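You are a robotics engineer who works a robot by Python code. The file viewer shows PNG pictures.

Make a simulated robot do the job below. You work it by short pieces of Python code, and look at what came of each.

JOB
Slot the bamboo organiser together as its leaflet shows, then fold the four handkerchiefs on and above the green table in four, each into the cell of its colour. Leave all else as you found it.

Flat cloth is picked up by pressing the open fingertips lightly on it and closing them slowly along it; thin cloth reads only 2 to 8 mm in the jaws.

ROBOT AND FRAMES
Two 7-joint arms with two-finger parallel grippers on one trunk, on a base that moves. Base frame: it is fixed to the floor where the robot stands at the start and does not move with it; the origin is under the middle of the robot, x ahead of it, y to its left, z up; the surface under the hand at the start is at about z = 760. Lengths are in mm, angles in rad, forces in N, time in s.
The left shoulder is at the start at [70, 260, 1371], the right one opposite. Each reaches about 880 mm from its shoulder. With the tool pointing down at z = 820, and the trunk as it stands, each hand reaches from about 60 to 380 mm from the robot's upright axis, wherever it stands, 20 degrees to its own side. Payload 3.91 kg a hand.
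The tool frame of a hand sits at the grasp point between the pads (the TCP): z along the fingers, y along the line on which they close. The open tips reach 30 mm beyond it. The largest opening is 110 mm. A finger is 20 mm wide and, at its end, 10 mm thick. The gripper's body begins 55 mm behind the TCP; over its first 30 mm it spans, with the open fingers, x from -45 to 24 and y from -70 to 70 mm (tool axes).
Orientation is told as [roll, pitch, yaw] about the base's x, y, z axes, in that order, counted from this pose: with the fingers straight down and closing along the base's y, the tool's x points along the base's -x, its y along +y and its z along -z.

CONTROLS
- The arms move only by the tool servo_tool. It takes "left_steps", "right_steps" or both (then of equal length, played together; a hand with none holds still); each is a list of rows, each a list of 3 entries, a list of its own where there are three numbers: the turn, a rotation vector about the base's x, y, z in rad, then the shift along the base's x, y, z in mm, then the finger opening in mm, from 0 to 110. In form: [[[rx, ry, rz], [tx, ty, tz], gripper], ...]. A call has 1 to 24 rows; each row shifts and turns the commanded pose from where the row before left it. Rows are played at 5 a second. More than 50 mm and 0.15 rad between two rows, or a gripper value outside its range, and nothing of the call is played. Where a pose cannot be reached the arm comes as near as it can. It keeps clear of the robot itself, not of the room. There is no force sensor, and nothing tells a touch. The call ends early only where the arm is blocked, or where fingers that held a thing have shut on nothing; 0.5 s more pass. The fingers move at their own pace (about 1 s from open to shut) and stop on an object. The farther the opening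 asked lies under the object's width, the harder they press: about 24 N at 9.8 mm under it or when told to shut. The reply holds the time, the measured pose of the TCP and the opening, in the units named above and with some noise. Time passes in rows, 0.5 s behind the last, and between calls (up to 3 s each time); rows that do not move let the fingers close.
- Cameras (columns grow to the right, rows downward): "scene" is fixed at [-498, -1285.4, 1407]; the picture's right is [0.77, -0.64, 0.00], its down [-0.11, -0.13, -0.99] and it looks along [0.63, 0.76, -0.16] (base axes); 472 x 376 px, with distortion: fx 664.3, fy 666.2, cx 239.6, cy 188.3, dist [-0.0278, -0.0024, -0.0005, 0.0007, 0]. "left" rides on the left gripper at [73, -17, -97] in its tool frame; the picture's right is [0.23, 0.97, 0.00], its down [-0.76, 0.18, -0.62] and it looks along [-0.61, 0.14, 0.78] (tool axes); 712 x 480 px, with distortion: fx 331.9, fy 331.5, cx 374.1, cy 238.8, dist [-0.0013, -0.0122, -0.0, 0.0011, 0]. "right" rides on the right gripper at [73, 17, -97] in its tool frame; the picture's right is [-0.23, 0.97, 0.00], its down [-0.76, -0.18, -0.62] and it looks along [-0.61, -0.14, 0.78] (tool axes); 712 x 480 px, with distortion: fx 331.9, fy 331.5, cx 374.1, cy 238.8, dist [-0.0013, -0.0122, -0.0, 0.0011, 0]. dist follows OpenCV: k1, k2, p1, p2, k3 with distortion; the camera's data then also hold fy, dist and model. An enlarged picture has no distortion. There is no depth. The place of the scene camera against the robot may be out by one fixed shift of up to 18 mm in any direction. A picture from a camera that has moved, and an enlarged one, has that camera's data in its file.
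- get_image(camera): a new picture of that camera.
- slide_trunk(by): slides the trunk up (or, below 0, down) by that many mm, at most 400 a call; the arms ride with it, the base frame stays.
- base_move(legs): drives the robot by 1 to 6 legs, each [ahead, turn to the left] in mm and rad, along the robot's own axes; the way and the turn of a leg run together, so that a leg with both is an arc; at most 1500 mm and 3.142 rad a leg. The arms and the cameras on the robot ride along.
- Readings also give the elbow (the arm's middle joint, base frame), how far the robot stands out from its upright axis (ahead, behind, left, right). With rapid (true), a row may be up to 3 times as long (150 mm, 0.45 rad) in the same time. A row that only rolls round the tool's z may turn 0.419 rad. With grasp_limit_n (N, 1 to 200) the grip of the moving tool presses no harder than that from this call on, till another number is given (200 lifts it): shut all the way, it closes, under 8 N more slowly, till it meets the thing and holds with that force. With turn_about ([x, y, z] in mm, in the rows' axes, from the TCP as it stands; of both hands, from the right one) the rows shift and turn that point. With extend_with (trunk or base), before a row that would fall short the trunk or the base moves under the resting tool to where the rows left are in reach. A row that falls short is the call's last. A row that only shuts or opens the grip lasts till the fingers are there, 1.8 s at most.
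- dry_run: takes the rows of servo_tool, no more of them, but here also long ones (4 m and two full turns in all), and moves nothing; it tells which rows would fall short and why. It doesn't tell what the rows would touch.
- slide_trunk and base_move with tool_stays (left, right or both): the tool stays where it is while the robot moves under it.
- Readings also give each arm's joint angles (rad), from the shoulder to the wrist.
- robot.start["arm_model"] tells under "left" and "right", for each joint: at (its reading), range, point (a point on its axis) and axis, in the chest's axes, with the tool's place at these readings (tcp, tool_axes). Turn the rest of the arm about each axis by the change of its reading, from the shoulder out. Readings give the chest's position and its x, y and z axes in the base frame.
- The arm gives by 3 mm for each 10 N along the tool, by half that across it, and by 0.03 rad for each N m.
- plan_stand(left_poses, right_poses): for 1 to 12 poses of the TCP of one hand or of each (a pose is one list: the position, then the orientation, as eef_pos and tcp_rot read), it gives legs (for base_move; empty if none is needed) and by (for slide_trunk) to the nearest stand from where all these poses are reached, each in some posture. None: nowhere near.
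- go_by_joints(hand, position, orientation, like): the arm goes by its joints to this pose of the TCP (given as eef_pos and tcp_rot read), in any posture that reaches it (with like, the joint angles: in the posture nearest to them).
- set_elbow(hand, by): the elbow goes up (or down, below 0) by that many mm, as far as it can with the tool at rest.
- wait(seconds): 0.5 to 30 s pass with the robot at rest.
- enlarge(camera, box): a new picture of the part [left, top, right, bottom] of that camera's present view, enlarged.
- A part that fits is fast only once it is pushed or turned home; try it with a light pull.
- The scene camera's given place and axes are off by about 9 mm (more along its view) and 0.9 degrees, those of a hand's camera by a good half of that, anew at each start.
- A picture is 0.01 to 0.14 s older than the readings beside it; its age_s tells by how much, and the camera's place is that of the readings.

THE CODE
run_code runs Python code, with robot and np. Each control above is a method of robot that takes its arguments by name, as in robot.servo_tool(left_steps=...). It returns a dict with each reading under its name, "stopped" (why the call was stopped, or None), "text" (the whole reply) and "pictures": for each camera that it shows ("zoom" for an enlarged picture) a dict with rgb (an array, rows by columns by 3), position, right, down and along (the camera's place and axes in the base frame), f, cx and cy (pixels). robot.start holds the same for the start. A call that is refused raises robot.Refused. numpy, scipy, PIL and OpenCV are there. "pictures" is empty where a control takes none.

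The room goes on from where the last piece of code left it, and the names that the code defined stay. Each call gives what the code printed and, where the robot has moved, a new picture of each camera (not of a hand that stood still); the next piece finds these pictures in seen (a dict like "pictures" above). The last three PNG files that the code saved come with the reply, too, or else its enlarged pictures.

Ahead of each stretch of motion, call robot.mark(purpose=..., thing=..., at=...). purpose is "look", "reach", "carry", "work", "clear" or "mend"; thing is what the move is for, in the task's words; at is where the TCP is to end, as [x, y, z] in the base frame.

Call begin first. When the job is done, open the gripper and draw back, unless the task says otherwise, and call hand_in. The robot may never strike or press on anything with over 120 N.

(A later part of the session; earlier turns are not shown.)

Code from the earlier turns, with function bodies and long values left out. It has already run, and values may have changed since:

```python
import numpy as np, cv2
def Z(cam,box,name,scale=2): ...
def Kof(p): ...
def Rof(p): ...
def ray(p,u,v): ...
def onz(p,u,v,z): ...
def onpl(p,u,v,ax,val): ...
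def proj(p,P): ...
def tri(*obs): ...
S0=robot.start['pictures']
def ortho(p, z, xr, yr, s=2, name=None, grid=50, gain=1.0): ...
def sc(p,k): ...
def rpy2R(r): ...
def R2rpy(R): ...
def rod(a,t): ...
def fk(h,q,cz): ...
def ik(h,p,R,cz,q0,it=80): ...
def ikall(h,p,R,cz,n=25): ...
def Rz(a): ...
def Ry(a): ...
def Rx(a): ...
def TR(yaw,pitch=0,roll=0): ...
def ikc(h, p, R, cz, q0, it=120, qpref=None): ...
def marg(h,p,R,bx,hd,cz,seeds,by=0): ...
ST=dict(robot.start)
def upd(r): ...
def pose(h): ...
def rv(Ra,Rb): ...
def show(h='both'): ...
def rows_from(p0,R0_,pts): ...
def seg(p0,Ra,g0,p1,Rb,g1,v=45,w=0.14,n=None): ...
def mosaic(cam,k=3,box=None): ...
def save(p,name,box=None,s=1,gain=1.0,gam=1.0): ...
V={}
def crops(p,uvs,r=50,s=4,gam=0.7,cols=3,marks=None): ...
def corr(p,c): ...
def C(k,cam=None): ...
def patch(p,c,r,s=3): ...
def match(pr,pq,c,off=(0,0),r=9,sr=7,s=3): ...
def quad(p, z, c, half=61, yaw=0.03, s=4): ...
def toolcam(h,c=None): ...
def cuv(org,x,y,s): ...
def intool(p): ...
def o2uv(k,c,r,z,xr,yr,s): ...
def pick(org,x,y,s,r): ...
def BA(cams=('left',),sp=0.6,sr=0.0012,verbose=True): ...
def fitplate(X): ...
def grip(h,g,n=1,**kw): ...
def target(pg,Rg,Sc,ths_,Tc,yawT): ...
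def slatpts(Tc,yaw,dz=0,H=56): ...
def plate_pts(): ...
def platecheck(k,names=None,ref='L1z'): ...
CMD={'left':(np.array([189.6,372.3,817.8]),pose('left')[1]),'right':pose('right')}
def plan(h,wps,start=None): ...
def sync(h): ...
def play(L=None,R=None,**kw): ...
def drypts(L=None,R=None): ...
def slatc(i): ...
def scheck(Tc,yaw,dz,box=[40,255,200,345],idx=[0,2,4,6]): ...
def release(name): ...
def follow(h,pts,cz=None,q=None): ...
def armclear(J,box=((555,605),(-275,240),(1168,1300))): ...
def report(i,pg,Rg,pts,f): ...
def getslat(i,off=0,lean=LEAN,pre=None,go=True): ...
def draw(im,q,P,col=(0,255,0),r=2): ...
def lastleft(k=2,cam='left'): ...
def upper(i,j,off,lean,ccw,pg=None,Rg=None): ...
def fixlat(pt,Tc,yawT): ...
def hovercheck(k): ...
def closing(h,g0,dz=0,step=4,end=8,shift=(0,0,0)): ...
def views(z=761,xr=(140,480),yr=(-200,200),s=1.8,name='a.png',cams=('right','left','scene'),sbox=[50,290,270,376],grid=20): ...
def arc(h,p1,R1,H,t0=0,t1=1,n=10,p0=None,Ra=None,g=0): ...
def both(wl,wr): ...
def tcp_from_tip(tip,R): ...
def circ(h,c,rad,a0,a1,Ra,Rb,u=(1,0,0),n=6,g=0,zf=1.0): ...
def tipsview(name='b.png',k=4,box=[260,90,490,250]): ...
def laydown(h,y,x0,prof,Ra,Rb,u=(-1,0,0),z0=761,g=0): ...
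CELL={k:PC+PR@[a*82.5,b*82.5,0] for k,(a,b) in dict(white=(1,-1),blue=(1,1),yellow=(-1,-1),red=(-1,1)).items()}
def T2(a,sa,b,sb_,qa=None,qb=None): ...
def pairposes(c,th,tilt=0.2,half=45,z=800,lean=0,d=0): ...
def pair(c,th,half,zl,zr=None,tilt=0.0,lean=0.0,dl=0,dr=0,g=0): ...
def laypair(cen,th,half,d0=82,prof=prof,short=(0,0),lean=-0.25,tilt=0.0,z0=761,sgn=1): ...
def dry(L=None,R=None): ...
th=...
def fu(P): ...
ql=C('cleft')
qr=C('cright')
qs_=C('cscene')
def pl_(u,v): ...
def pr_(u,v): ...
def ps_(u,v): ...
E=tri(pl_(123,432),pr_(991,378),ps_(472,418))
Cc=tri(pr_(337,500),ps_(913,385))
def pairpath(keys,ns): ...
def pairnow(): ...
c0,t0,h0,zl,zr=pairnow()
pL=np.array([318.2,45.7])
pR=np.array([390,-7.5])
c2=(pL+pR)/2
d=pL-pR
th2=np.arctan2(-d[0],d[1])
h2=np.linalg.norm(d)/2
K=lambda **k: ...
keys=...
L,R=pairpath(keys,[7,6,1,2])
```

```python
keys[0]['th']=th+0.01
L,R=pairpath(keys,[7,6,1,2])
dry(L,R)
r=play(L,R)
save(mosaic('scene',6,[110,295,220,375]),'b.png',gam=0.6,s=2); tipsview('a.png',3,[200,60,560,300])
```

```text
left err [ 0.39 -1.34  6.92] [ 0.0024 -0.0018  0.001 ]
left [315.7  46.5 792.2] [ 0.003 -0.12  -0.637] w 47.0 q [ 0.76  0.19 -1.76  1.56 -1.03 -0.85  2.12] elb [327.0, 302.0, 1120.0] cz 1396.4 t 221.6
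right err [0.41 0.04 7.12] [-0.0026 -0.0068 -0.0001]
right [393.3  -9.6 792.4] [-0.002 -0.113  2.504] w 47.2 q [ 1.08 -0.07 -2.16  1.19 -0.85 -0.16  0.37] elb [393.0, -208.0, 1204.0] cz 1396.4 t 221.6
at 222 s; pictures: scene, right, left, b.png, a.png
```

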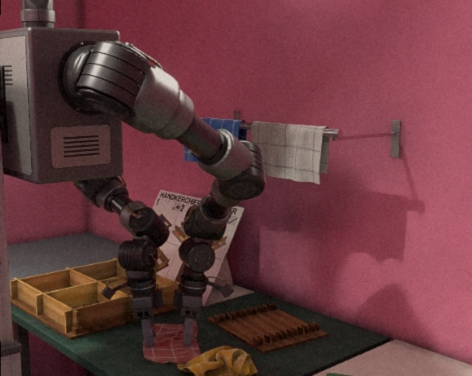

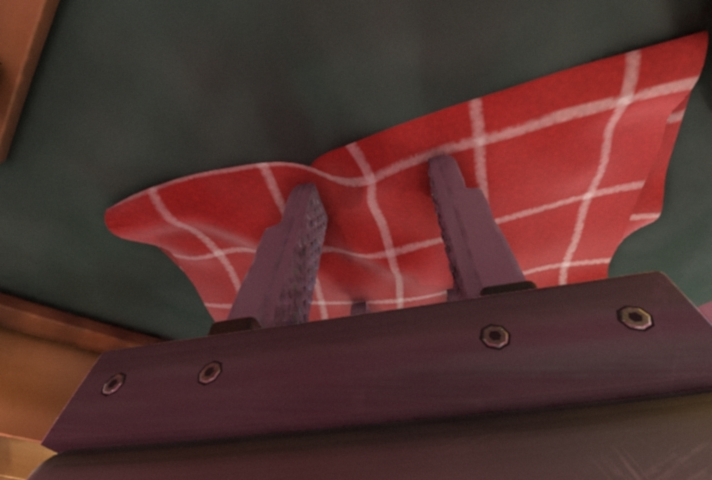

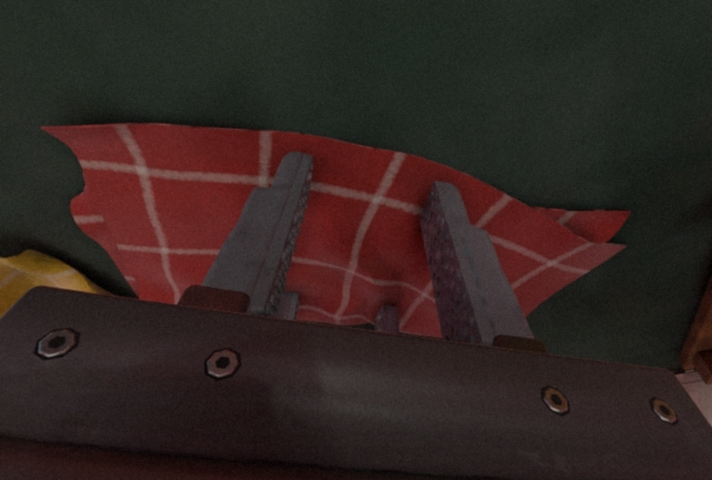

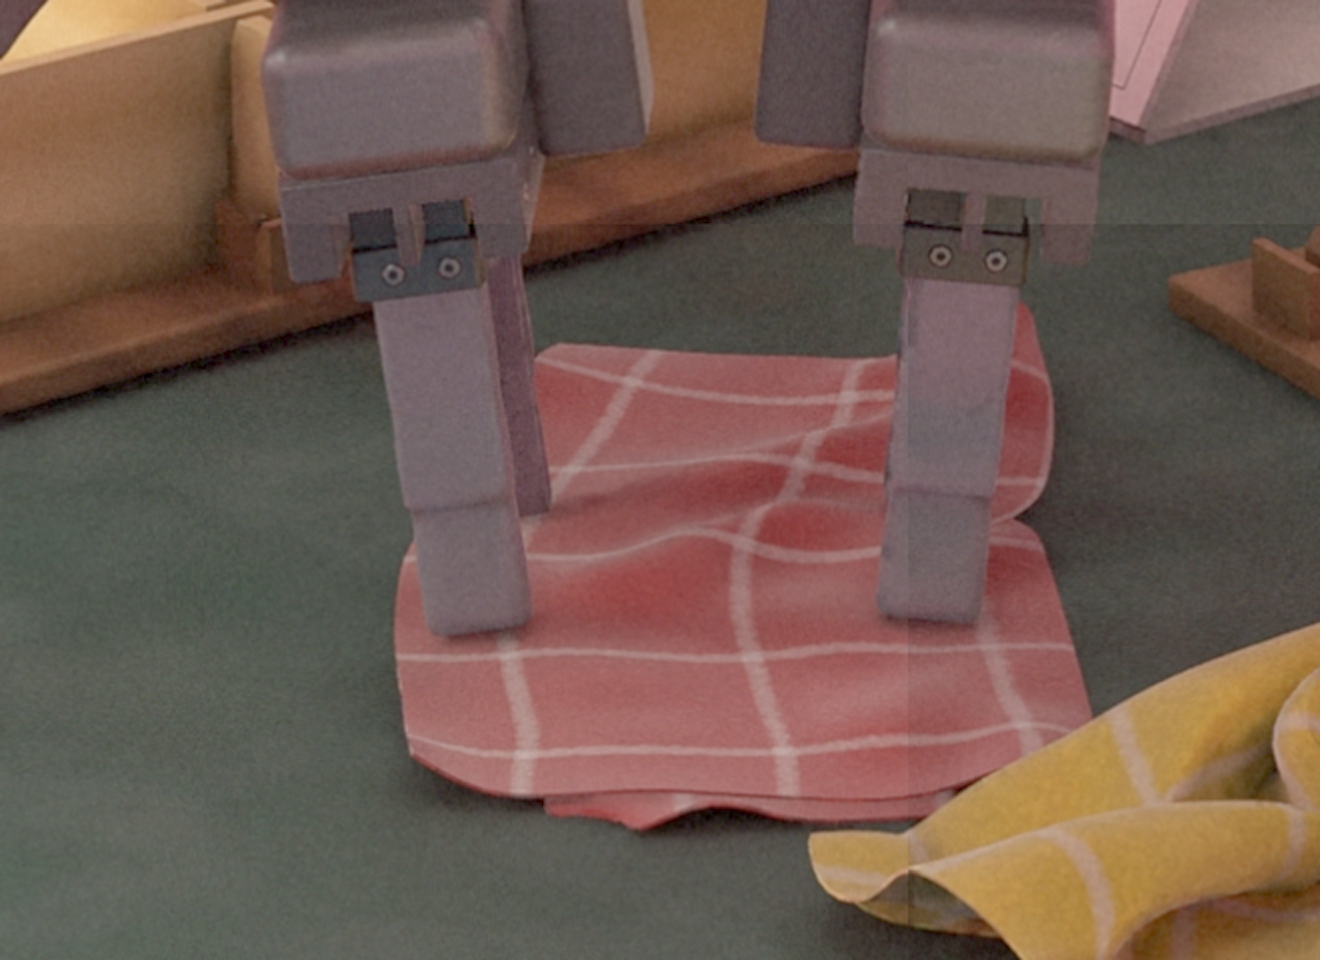

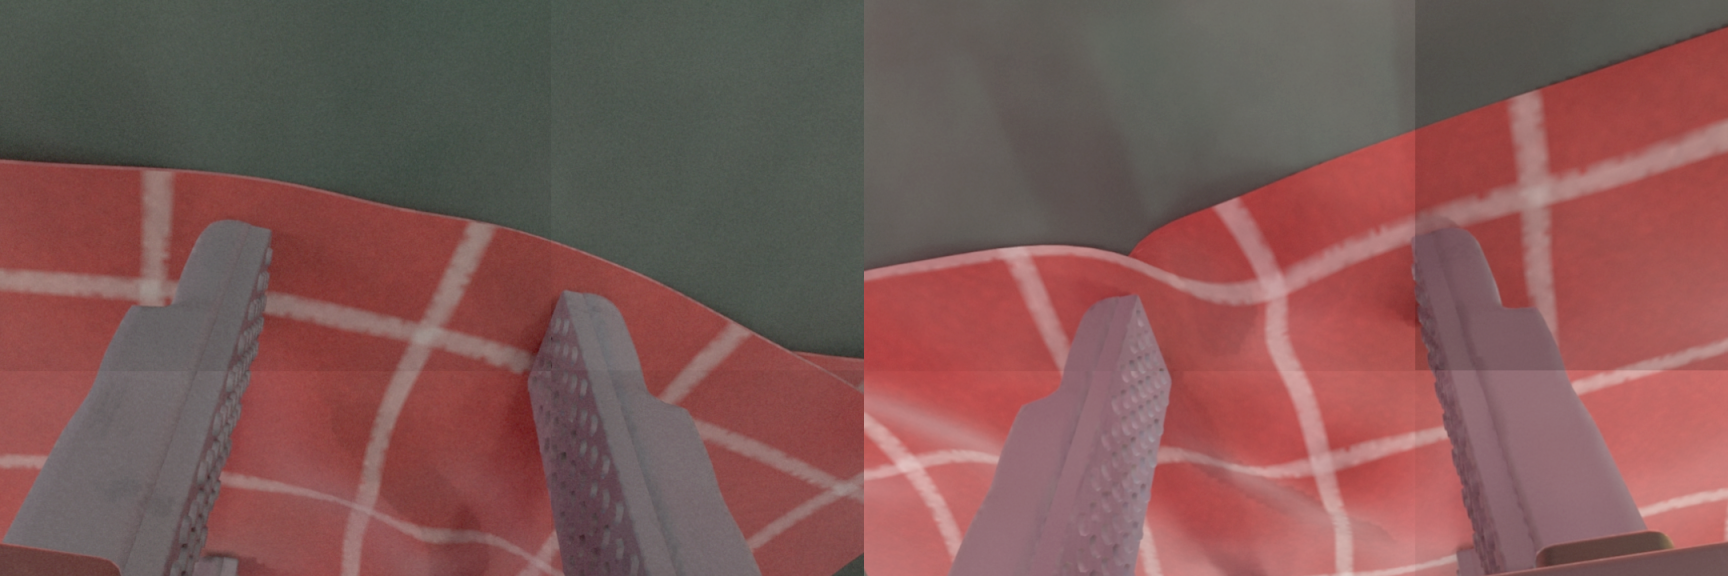

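```python
def gather(h,g0,ease=4,step=4,shift=(0,0,0)):
    cl=closing(h,g0,0,step=step,end=8,shift=shift)
    cl[-2]=(cl[-2][0]+[0,0,ease*0.4],cl[-2][1],cl[-2][2]); cl[-1]=(cl[-1][0]+[0,0,ease],cl[-1][1],0.)
    return cl+[cl[-1]]
robot.mark(purpose='work',thing='red handkerchief',at=[float(x) for x in CMD['left'][0]])
r=play(gather('left',48),gather('right',48))
save(mosaic('scene',6,[110,295,220,375]),'b.png',gam=0.6,s=2); tipsview('a.png',3,[200,60,560,300])
```

```text
left err [ 0.79 -1.54  3.22] [-0.0012 -0.0016  0.0037]
left [316.1  46.3 792.5] [ 0.    -0.122 -0.634] w 11.2 q [ 0.76  0.2  -1.76  1.57 -1.04 -0.86  2.12] elb [326.0, 304.0, 1119.0] cz 1395.5 t 226.0
right err [-0.19  0.04  3.52] [ 0.0036 -0.0002  0.0017]
right [392.7  -9.6 792.8] [-0.003 -0.122  2.506] w 2.8 q [ 1.08 -0.06 -2.15  1.2  -0.85 -0.16  0.37] elb [394.0, -211.0, 1204.0] cz 1395.5 t 226.0
at 226 s; pictures: scene, right, left, b.png, a.png
```

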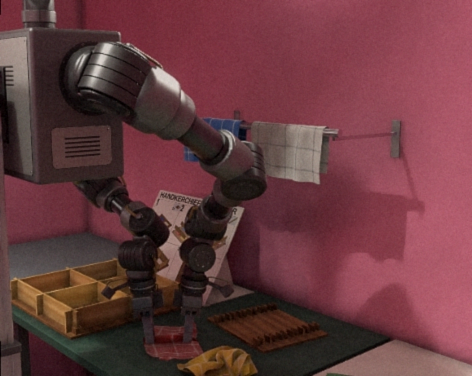

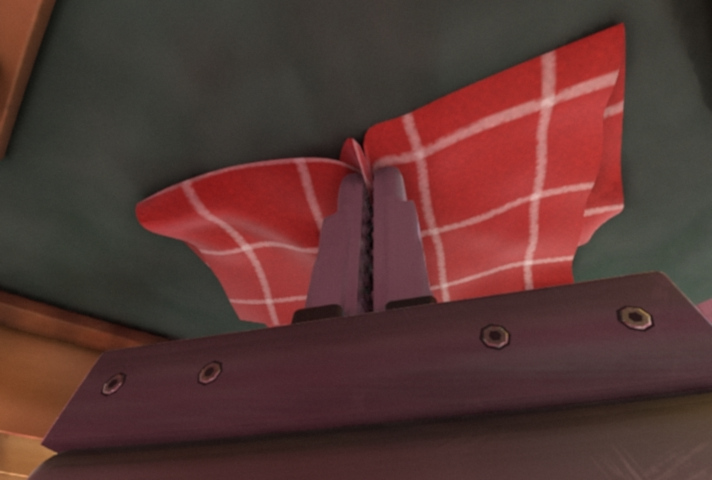

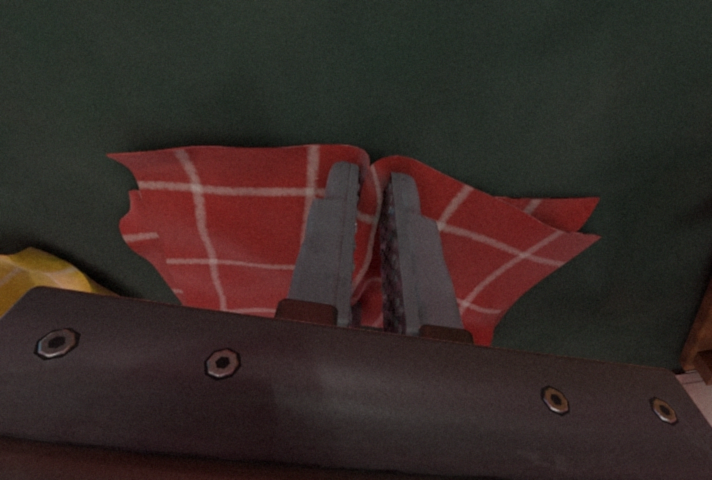

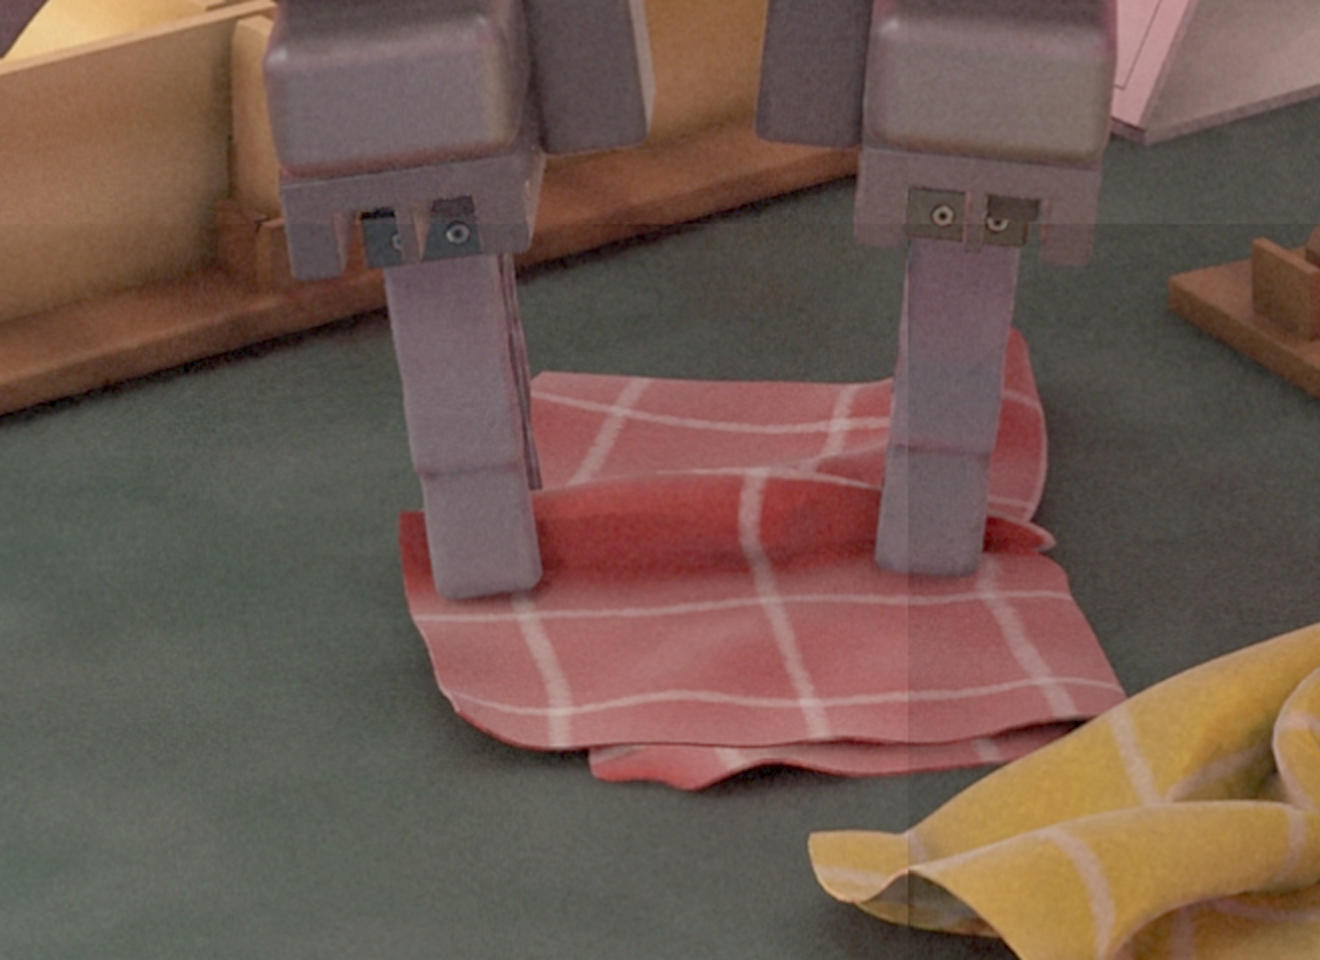

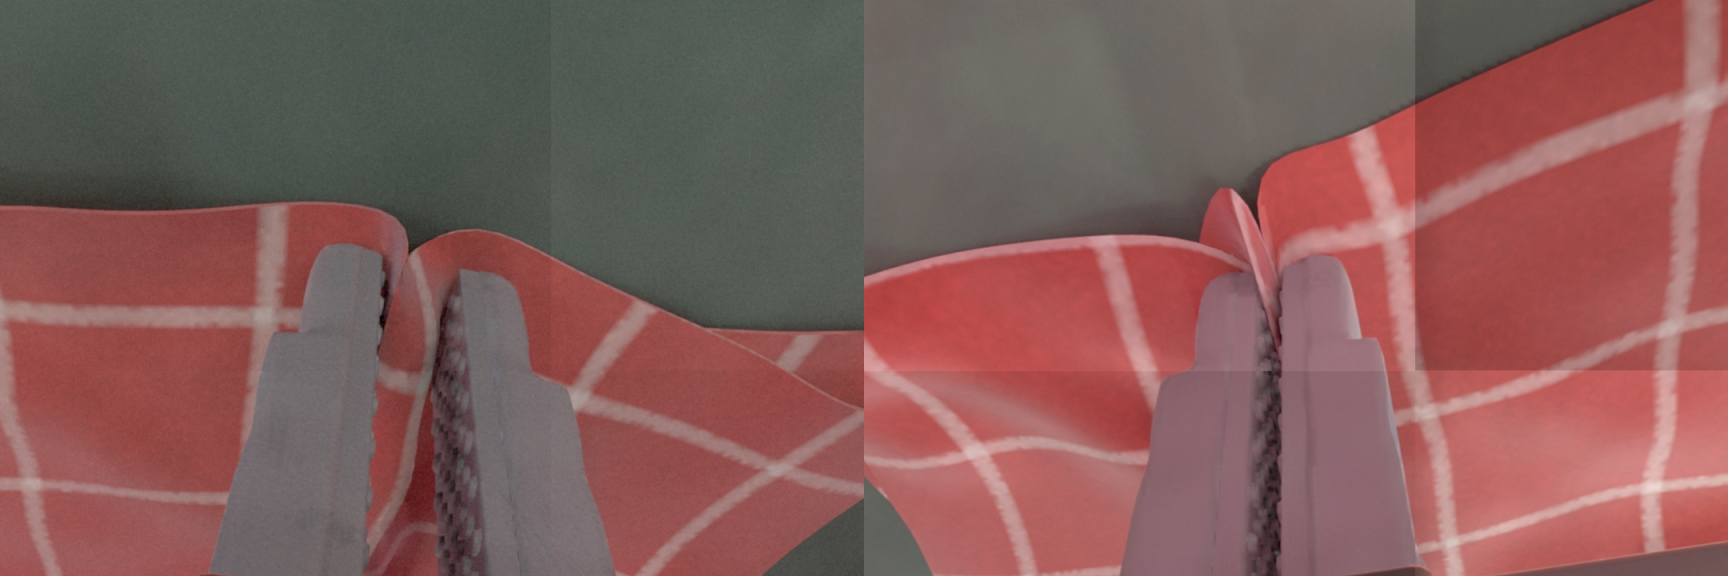

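```python
K=lambda **k:dict(dict(tilt=0.12,lean=0,g=0),**k)
c0,t0,h0,zl,zr=pairnow()
keys=[K(c=c0,th=t0,half=h0,zl=zl),K(c=c0,th=t0,half=h0,zl=790),K(c=c0,th=t0,half=h0+0.5,zl=860),K(c=c0+[-3,2],th=t0-0.25,half=h0+0.5,zl=895)]
L,R=pairpath(keys,[2,4,3]); dry(L,R)
robot.mark(purpose='work',thing='red handkerchief',at=[float(x) for x in L[-1][0]])
r=play(L,R)
V['s']=mosaic('scene',6,[110,260,220,375]); save(V['s'],'b.png',gam=0.6,s=1.7); tipsview('a.png',3,[200,40,560,300])
```

```text
left err [-0.11 -1.33  0.72] [0.0011 0.0034 0.0004]
left [320.2  57.6 925.5] [-0.002 -0.117 -0.887] w 11.0 q [ 1.2   0.13 -1.98  2.01 -1.24 -0.62  2.53] elb [418.0, 281.0, 1247.0] cz 1396.5 t 228.3
right err [ 0.51 -0.27  0.72] [ 0.0059 -0.0041 -0.0048]
right [382.4 -17.  925.5] [-0.007 -0.122  2.25 ] w 2.8 q [ 1.28  0.07 -1.97  1.7  -1.09 -0.27  0.91] elb [431.0, -258.0, 1278.0] cz 1396.5 t 228.3
at 229 s; pictures: scene, right, left, b.png, a.png
```

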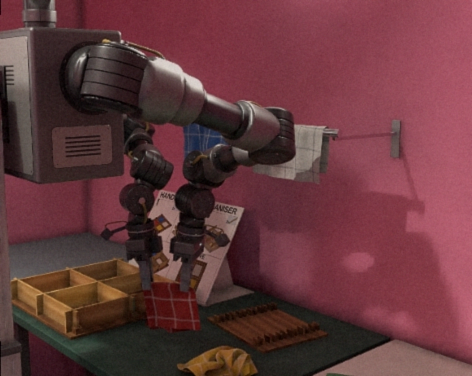

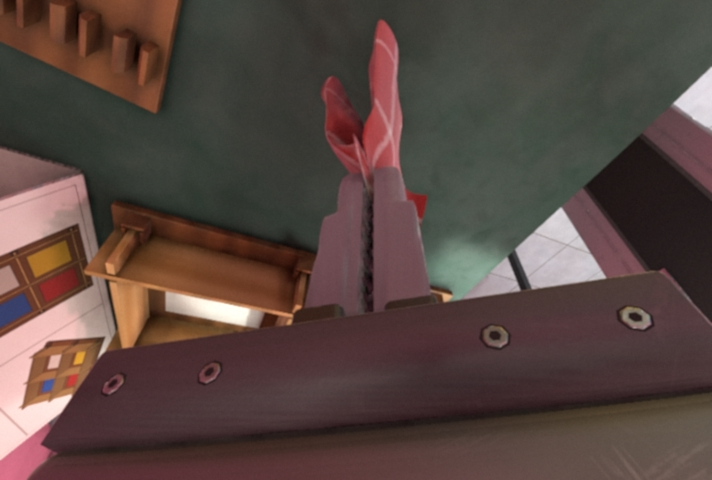

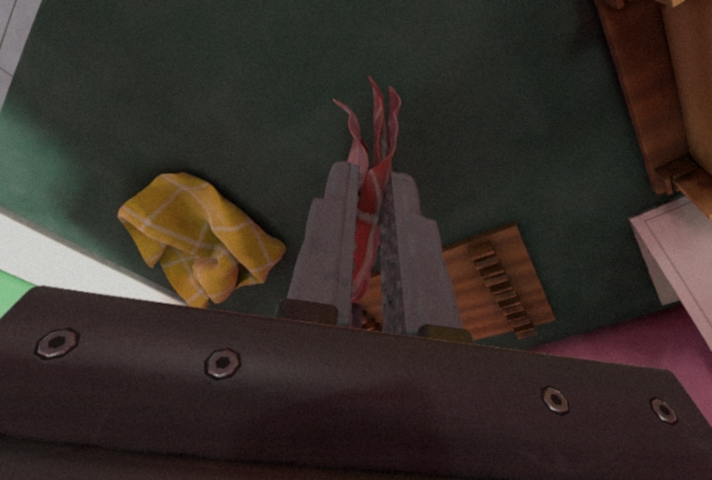

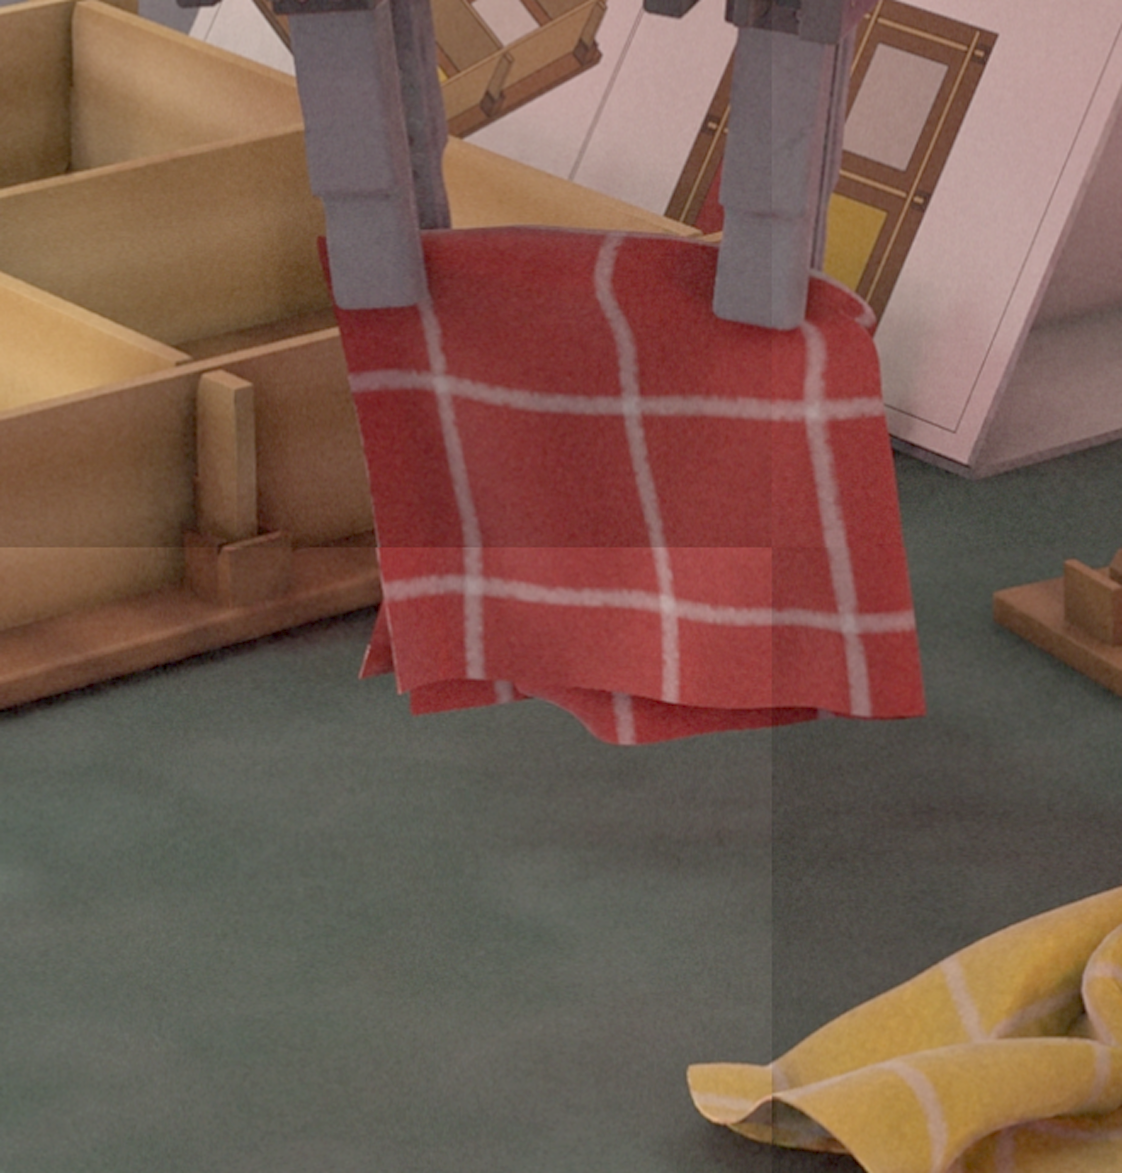

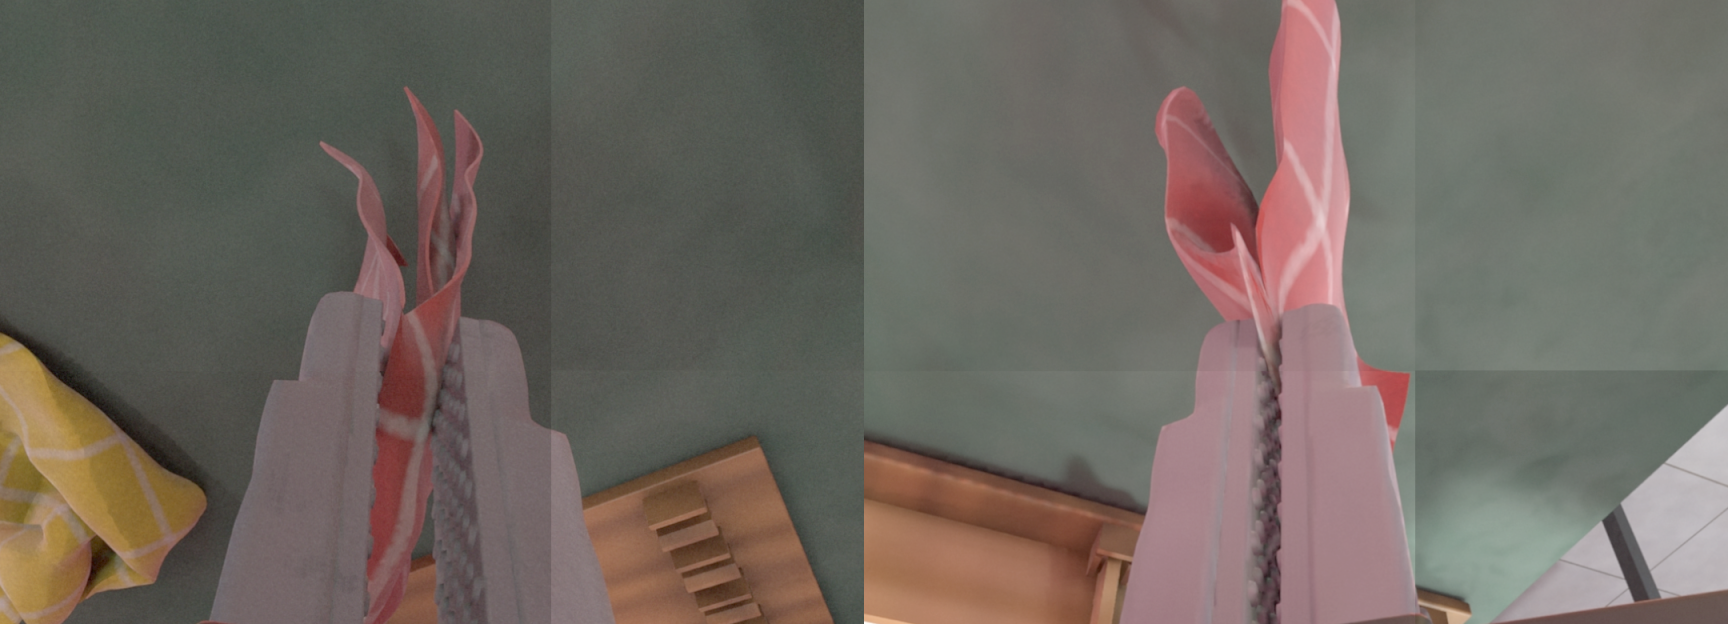

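```python
V['l']=mosaic('left',2); V['r']=mosaic('right',2)
save(V['l'],'a.png',gam=0.55); save(V['r'],'b.png',gam=0.6)
print(ST['stands out'], robot.start.keys()); print(robot.start['text'][:2500])
im=[S0[c]['rgb'] for c in ('left','right')]; save(np.hstack(im),'c.png',gam=0.7)
```

```text
[500.0, 280.0, 360.0, 330.0] dict_keys(['stopped', 'text', 't', 'left_eef_pos', 'left_tcp_rot', 'left_width', 'left_joint angles', 'left_elbow', 'right_eef_pos', 'right_tcp_rot', 'right_width', 'right_joint angles', 'right_elbow', 'trunk travel left (down, up)', 'robot x, y, heading', 'stands out', 'chest position', 'chest axes', 'pictures', 'arm_model'])
t: 0.0
left_eef_pos: [374.1, 99.0, 1444.3]
left_tcp_rot: [0.0, 0.0, 0.0]
left_width: 110.0
left_joint angles: [2.845, 0.211, -2.145, 1.957, -0.798, 1.054, -2.902]
left_elbow: [196.0, 314.0, 1725.0]
right_eef_pos: [476.5, -342.0, 1469.0]
right_tcp_rot: [0.0, 0.0, 0.0]
right_width: 110.0
right_joint angles: [2.745, 0.417, -2.513, 1.531, -1.461, 1.009, 2.213]
right_elbow: [229.0, -397.0, 1688.0]
trunk travel left (down, up): [-881.0, 59.0]
robot x, y, heading: [-0.4, 1.3, -0.003]
stands out: [530.0, 280.0, 390.0, 480.0]
chest position: [0.2, -0.1, 1371.2]
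chest axes: [[1.0, 0.0, -0.0001], [0.0, 1.0, 0.0001], [0.0001, -0.0001, 1.0]]
at 229 s; pictures: a.png, b.png, c.png
```

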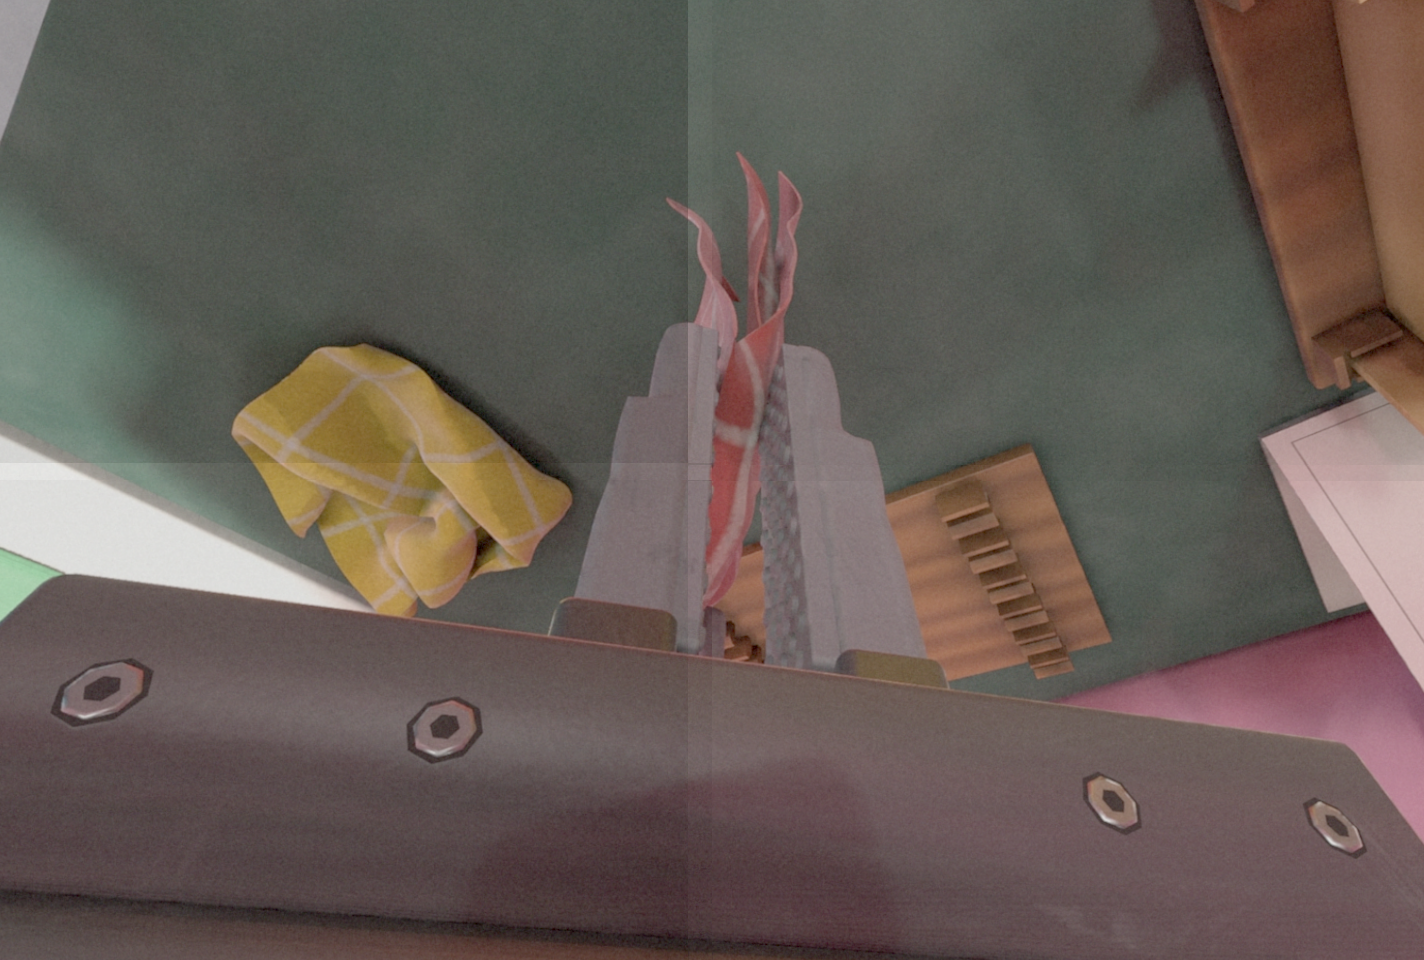

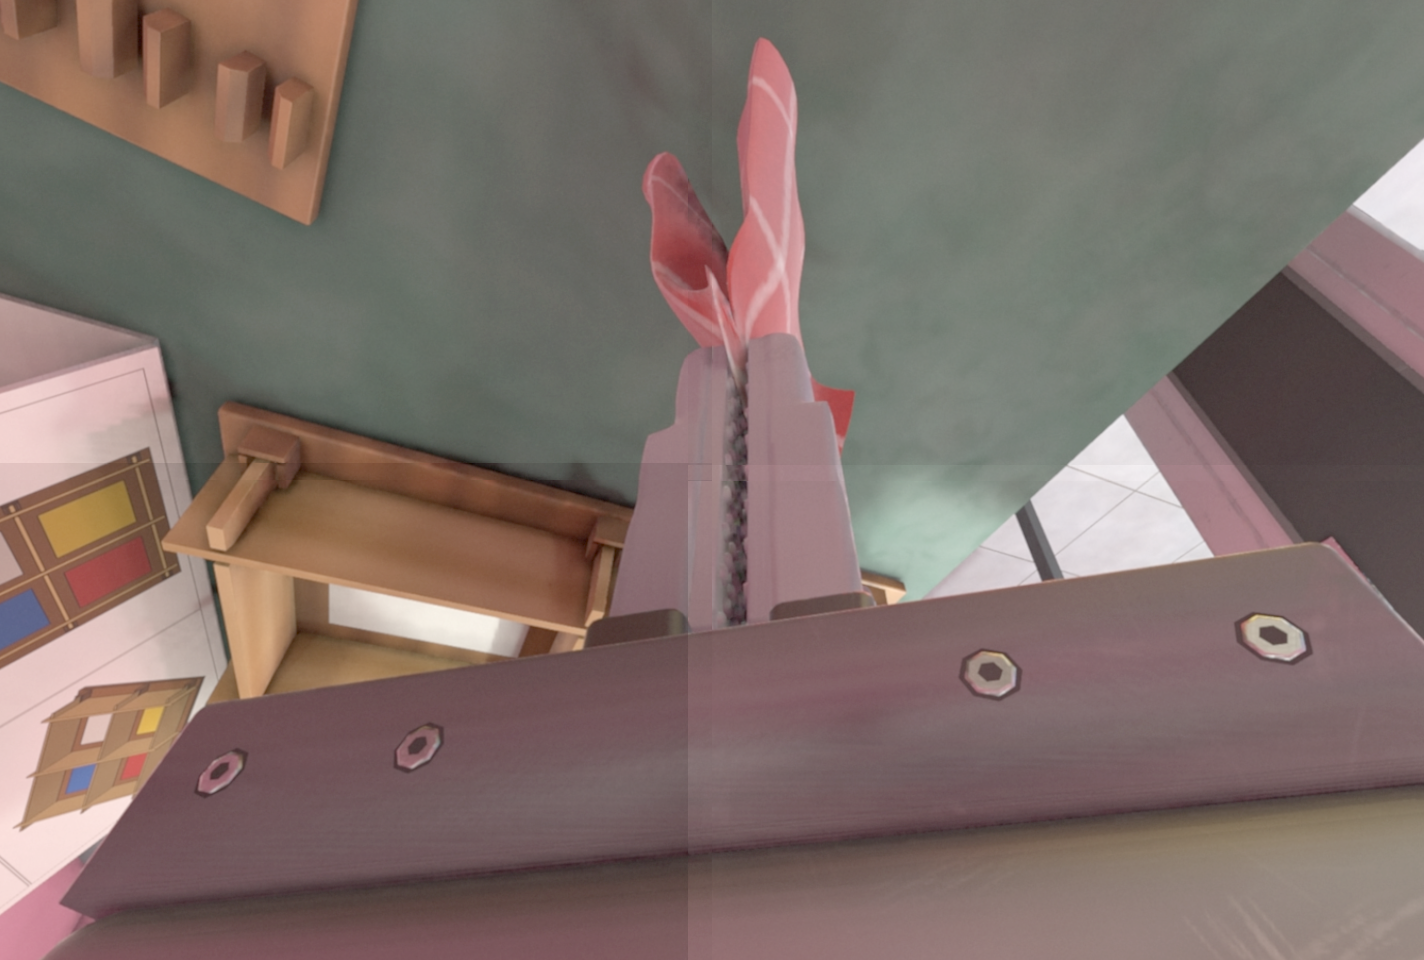

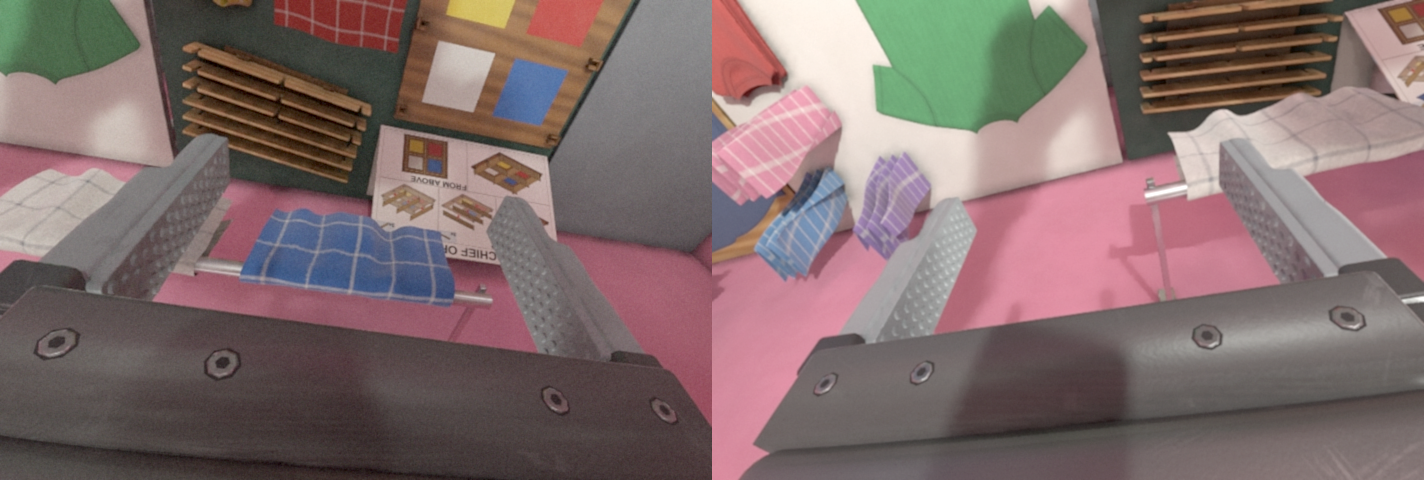

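```python
V['sf']=mosaic('scene',3); save(V['sf'],'a.png',gam=0.6)
qr=C('r')
# vertical edges of the column in the right picture -> bearing lines
for n,uv in [('outer left',(1127,415)),('inner left',(1170,375)),('inner right',(1283,272)),('outer right',(1352,207))]:
    o,w=ray(qr,*uv); print(n,[np.round(o+w*(x-o[0])/w[0]) for x in (0,-50,-100)])
qs_=C('sf')
for uv in [(24,900),(0,900),(370,500),(100,540),(15,520)]:
    o,w=ray(qs_,*uv); print(uv,[np.round(o+w*(y-o[1])/w[1]) for y in (-188,-110,0,110)])
```

```text
outer left [array([  0.,  74., 617.]), array([-50.,  94., 570.]), array([-100.,  114.,  523.])]
inner left [array([  0.,  33., 615.]), array([-50.,  48., 568.]), array([-100.,   63.,  521.])]
inner right [array([  0., -58., 612.]), array([-50., -53., 565.]), array([-100.,  -49.,  517.])]
outer right [array([   0., -104.,  609.]), array([ -50., -106.,  562.]), array([-100., -107.,  514.])]
(24, 900) [array([-109., -188., 1023.]), array([ -80., -110.,  996.]), array([-40.,   0., 958.]), array([ -0., 110., 920.])]
(0, 900) [array([-122., -188., 1026.]), array([ -95., -110.,  999.]), array([-56.,   0., 961.]), array([-18., 110., 923.])]
(370, 500) [array([ 121., -188., 1234.]), array([ 165., -110., 1222.]), array([ 229.,    0., 1205.]), array([ 292.,  110., 1188.])]
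(100, 540) [array([ -54., -188., 1225.]), array([ -22., -110., 1212.]), array([  23.,    0., 1195.]), array([  69.,  110., 1177.])]
(15, 520) [array([-102., -188., 1241.]), array([ -74., -110., 1229.]), array([ -33.,    0., 1213.]), array([   8.,  110., 1197.])]
at 229 s; pictures: a.png
```

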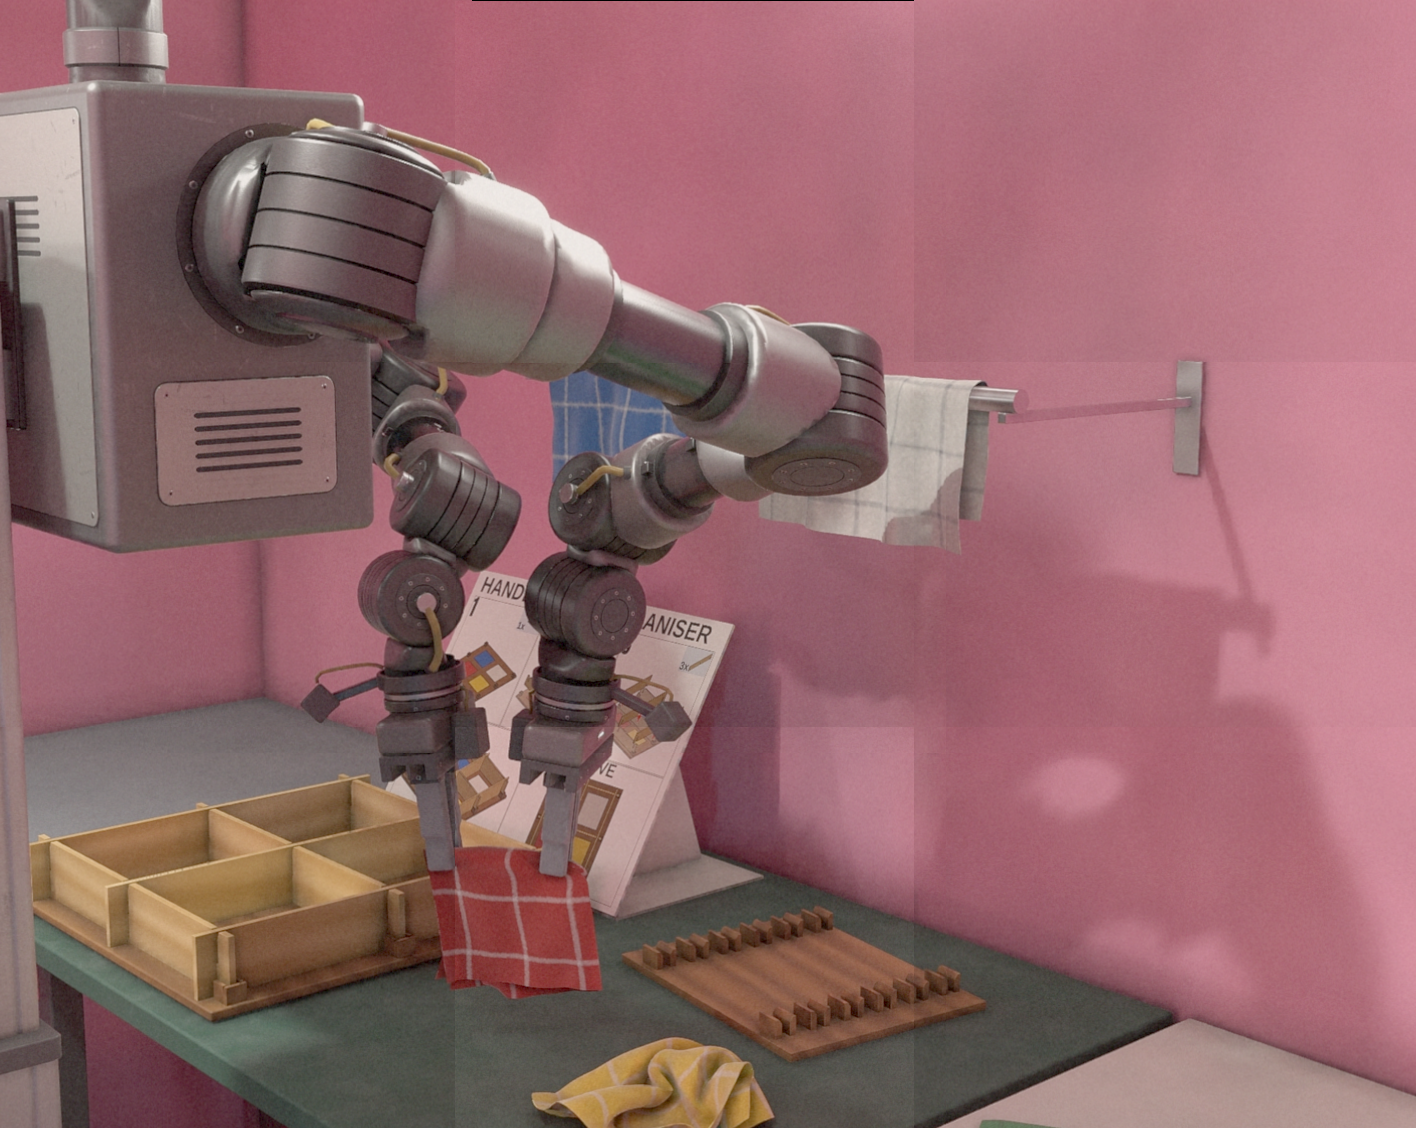

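```python
qs_=C('s'); ql=C('l'); qr=C('r')
c0,t0,h0,zl,zr=pairnow(); f_=Rz(t0)@np.array([1,0,0.]); u_=Rz(t0)@np.array([0,1,0.])
def fuz(P): d=np.array(P)-[c0[0],c0[1],zl+0.8]; return np.round([d@f_,d@u_,d[2]],1)
for n,a in [('near',(667,198)),('mid',(738,152)),('far',(780,172))]:
    for b in [(400,692),(412,713),(360,678)]:
        P,e=T2(a,1,b,1.7,ql,qs_)
        if max(e)<2.5: print(n,b,fuz(P),e)
P,e=T2((762,38),1,(925,715),1.7,qr,qs_); print('crease corner near',fuz(P),e)
P,e=T2((712,268),1,(873,325),1.7,qr,qs_); print('top crease',fuz(P),e)
o,w=ray(qr,665,153); print('far crease corner',fuz(o+w*((zl-100)-o[2])/w[2]))
P,e=T2((740,345),1,(320,238),1.7,ql,qs_); print('top free',fuz(P),e)
```

```text
near (400, 692) [-24.9  36.6 -92.1] [0.3, 0.3]
near (412, 713) [-25.   34.  -97.2] [0.1, 0.1]
mid (360, 678) [ -6.5  52.9 -97. ] [0.3, 0.3]
far (400, 692) [   7.8   47.5 -105.3] [0.6, 0.6]
far (412, 713) [   8.6   45.2 -110.9] [0.3, 0.3]
crease corner near [-14.6 -88.2 -91.7] [0.2, 0.2]
top crease [  1.8 -71.9  -3.1] [0.0, 0.0]
far crease corner [  21.1  -63.2 -100.8]
top free [-4.4 60.9 11.9] [1.1, 1.1]
at 229 s; pictures: none, as the robot has not moved
```

```python
cprof=[(-30,140),(-5,132),(22,122),(45,108),(64,90),(78,70),(90,50),(101,32),(110,18),(116,10)]
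def cellpath(name,th,sgn,half,du=0,dth=0,lean=0.0,lean0=None,tilt=0.12,prof=cprof):
    """th: cell-aligned pair angle; sgn=+1: drag toward -f (wall A at +f)"""
    f=Rz(th)@np.array([1,0,0.]); u=Rz(th)@np.array([0,1,0.]); L=[];R=[]
    lean0=lean if lean0 is None else lean0
    for i,(d,h) in enumerate(prof):
        c=CELL[name]+f*sgn*(79.5-d)+u*du; le=lean0+(lean-lean0)*i/(len(prof)-1)
        l,r_=pair(c[:2],th+dth,half,770+h,tilt=tilt,lean=-sgn*le); L.append(l);R.append(r_)
    return L,R
def toRobot(P,hd,dz=0,bx=0,by=0): return [(Rz(-hd)@(p-[bx,by,0])+[0,0,dz],Rz(-hd)@R,g) for p,R,g in P]
def drytext(L,R):
    rows={h+'_steps':rows_from(*CMD[h],x) for h,x in (('left',L),('right',R))}
    return robot.dry_run(**rows)['text']
cz0=ST['chest position'][2]
for sgn,lean,lean0,dth in ((1,0.25,0.25,0.1),(-1,0.0,-0.15,-0.1),(-1,-0.15,-0.15,-0.1)):
    L,R=cellpath('red',0.035+np.pi/2,sgn,45,du=8,dth=dth,lean=lean,lean0=lean0)
    for hd in (50,58,65,72):
        res=[]
        for cz in (1396,1340,1280,1220):
            idx=[0,4,9]
            t=drytext(toRobot([L[i] for i in idx],np.radians(hd),cz0-cz),toRobot([R[i] for i in idx],np.radians(hd),cz0-cz))
            res.append((cz,'OK' if 'every row is in reach' in t else t[:60].replace(' hand would fall short','')))
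        print(sgn,lean,hd,res)
```

```text
1 0.25 50 [(1396, 'right: row 1, 2 (row 1: joint 2 at its'), (1340, 'right: row 1 (row 1: joint 2 at its en'), (1280, 'right: row 1 (row 1: joint 2 at its en'), (1220, 'OK')]
1 0.25 58 [(1396, 'OK'), (1340, 'OK'), (1280, 'OK'), (1220, 'OK')]
1 0.25 65 [(1396, 'OK'), (1340, 'OK'), (1280, 'OK'), (1220, 'OK')]
1 0.25 72 [(1396, 'OK'), (1340, 'OK'), (1280, 'OK'), (1220, 'OK')]
-1 0.0 50 [(1396, 'right: row 3 (row 3: the arm would mee'), (1340, 'right: row 3 (row 3: joint 2, 3 at its'), (1280, 'right: row 3 (row 3: joint 2, 3 at its'), (1220, 'OK')]
-1 0.0 58 [(1396, 'right: row 3 (row 3: joint 3 at its en'), (1340, 'OK'), (1280, 'OK'), (1220, 'OK')]
-1 0.0 65 [(1396, 'OK'), (1340, 'OK'), (1280, 'OK'), (1220, 'OK')]
-1 0.0 72 [(1396, 'left: row 3 (row 3: the arm would meet'), (1340, 'OK'), (1280, 'OK'), (1220, 'OK')]
-1 -0.15 50 [(1396, 'right: row 3 (row 3: the arm would mee'), (1340, 'OK'), (1280, 'OK'), (1220, 'OK')]
-1 -0.15 58 [(1396, 'OK'), (1340, 'OK'), (1280, 'OK'), (1220, 'OK')]
-1 -0.15 65 [(1396, 'OK'), (1340, 'OK'), (1280, 'OK'), (1220, 'OK')]
-1 -0.15 72 [(1396, 'OK'), (1340, 'OK'), (1280, 'OK'), (1220, 'OK')]
at 229 s; pictures: scene
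```

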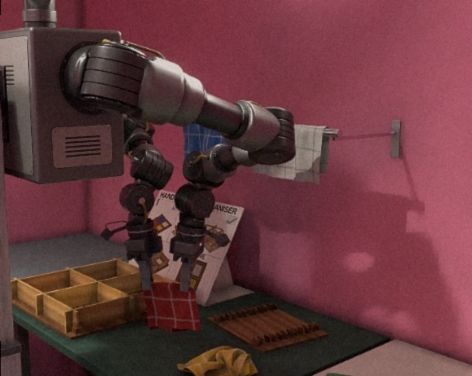

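```python
HD=np.radians(63)
L,R=cellpath('red',0.035+np.pi/2,-1,45,du=8,dth=-0.1,lean=-0.03,lean0=-0.15)
print(drytext(toRobot(L,HD),toRobot(R,HD)))
c0,t0,h0,zl,zr=pairnow()
keys=[K(c=c0,th=t0,half=h0,zl=zl),K(c=c0+[15,-15],th=0.035+np.pi/2-0.1-HD+0.05,half=45,zl=950,lean=-0.05)]
La,Ra=pairpath(keys,[3]); dry(La,Ra)
robot.mark(purpose='carry',thing='red handkerchief',at=[float(x) for x in L[-1][0]])
r=play(La,Ra)
r=upd(robot.base_move(legs=[[0,float(HD)]])); print(r['text'])
```

```text
every row is in reach
left err [ 0.14 -0.97  0.65] [0.0028 0.0007 0.0017]
left [343.5  48.1 980.4] [ 0.051 -0.117 -1.119] w 11.0 q [ 1.38  0.07 -1.98  2.09 -1.25 -0.5   2.44] elb [440.0, 260.0, 1312.0] cz 1396.1 t 230.4
right err [0.43 0.18 0.95] [ 0.0009 -0.0014 -0.0053]
right [386.6 -38.  980.7] [-0.052 -0.12   2.028] w 2.8 q [ 1.37  0.16 -1.89  1.91 -1.17 -0.32  1.24] elb [438.0, -292.0, 1310.0] cz 1396.1 t 230.4
STOPPED: stopped in leg 1: the robot was blocked (the scanner: something stands in an arm's way); the commanded pose is now the measured one
t: 236.6
left_eef_pos: [288.8, 192.0, 980.5]
left_tcp_rot: [0.051, -0.119, -0.67]
left_width: 11.0
left_joint angles: [1.381, 0.073, -1.981, 2.091, -1.251, -0.497, 2.443]
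left_elbow: [285.0, 425.0, 1312.0]
right_eef_pos: [364.6, 132.5, 980.4]
right_tcp_rot: [-0.052, -0.12, 2.477]
right_width: 2.8
right_joint angles: [1.365, 0.162, -1.888, 1.911, -1.168, -0.319, 1.243]
right_elbow: [522.0, -74.0, 1310.0]
trunk travel left (down, up): [-906.0, 34.0]
robot x, y, heading: [2.9, -0.9, 0.449]
stands out: [520.0, 280.0, 340.0, 360.0]
chest position: [0.4, 0.1, 1396.1]
chest axes: [[0.9015, 0.4329, -0.0002], [-0.4329, 0.9015, 0.0], [0.0002, 0.0001, 1.0]]
stopped in leg 1: the robot was blocked (the scanner: something stands in an arm's way); the commanded pose is now the measured one
at 237 s; pictures: scene, right, left
```

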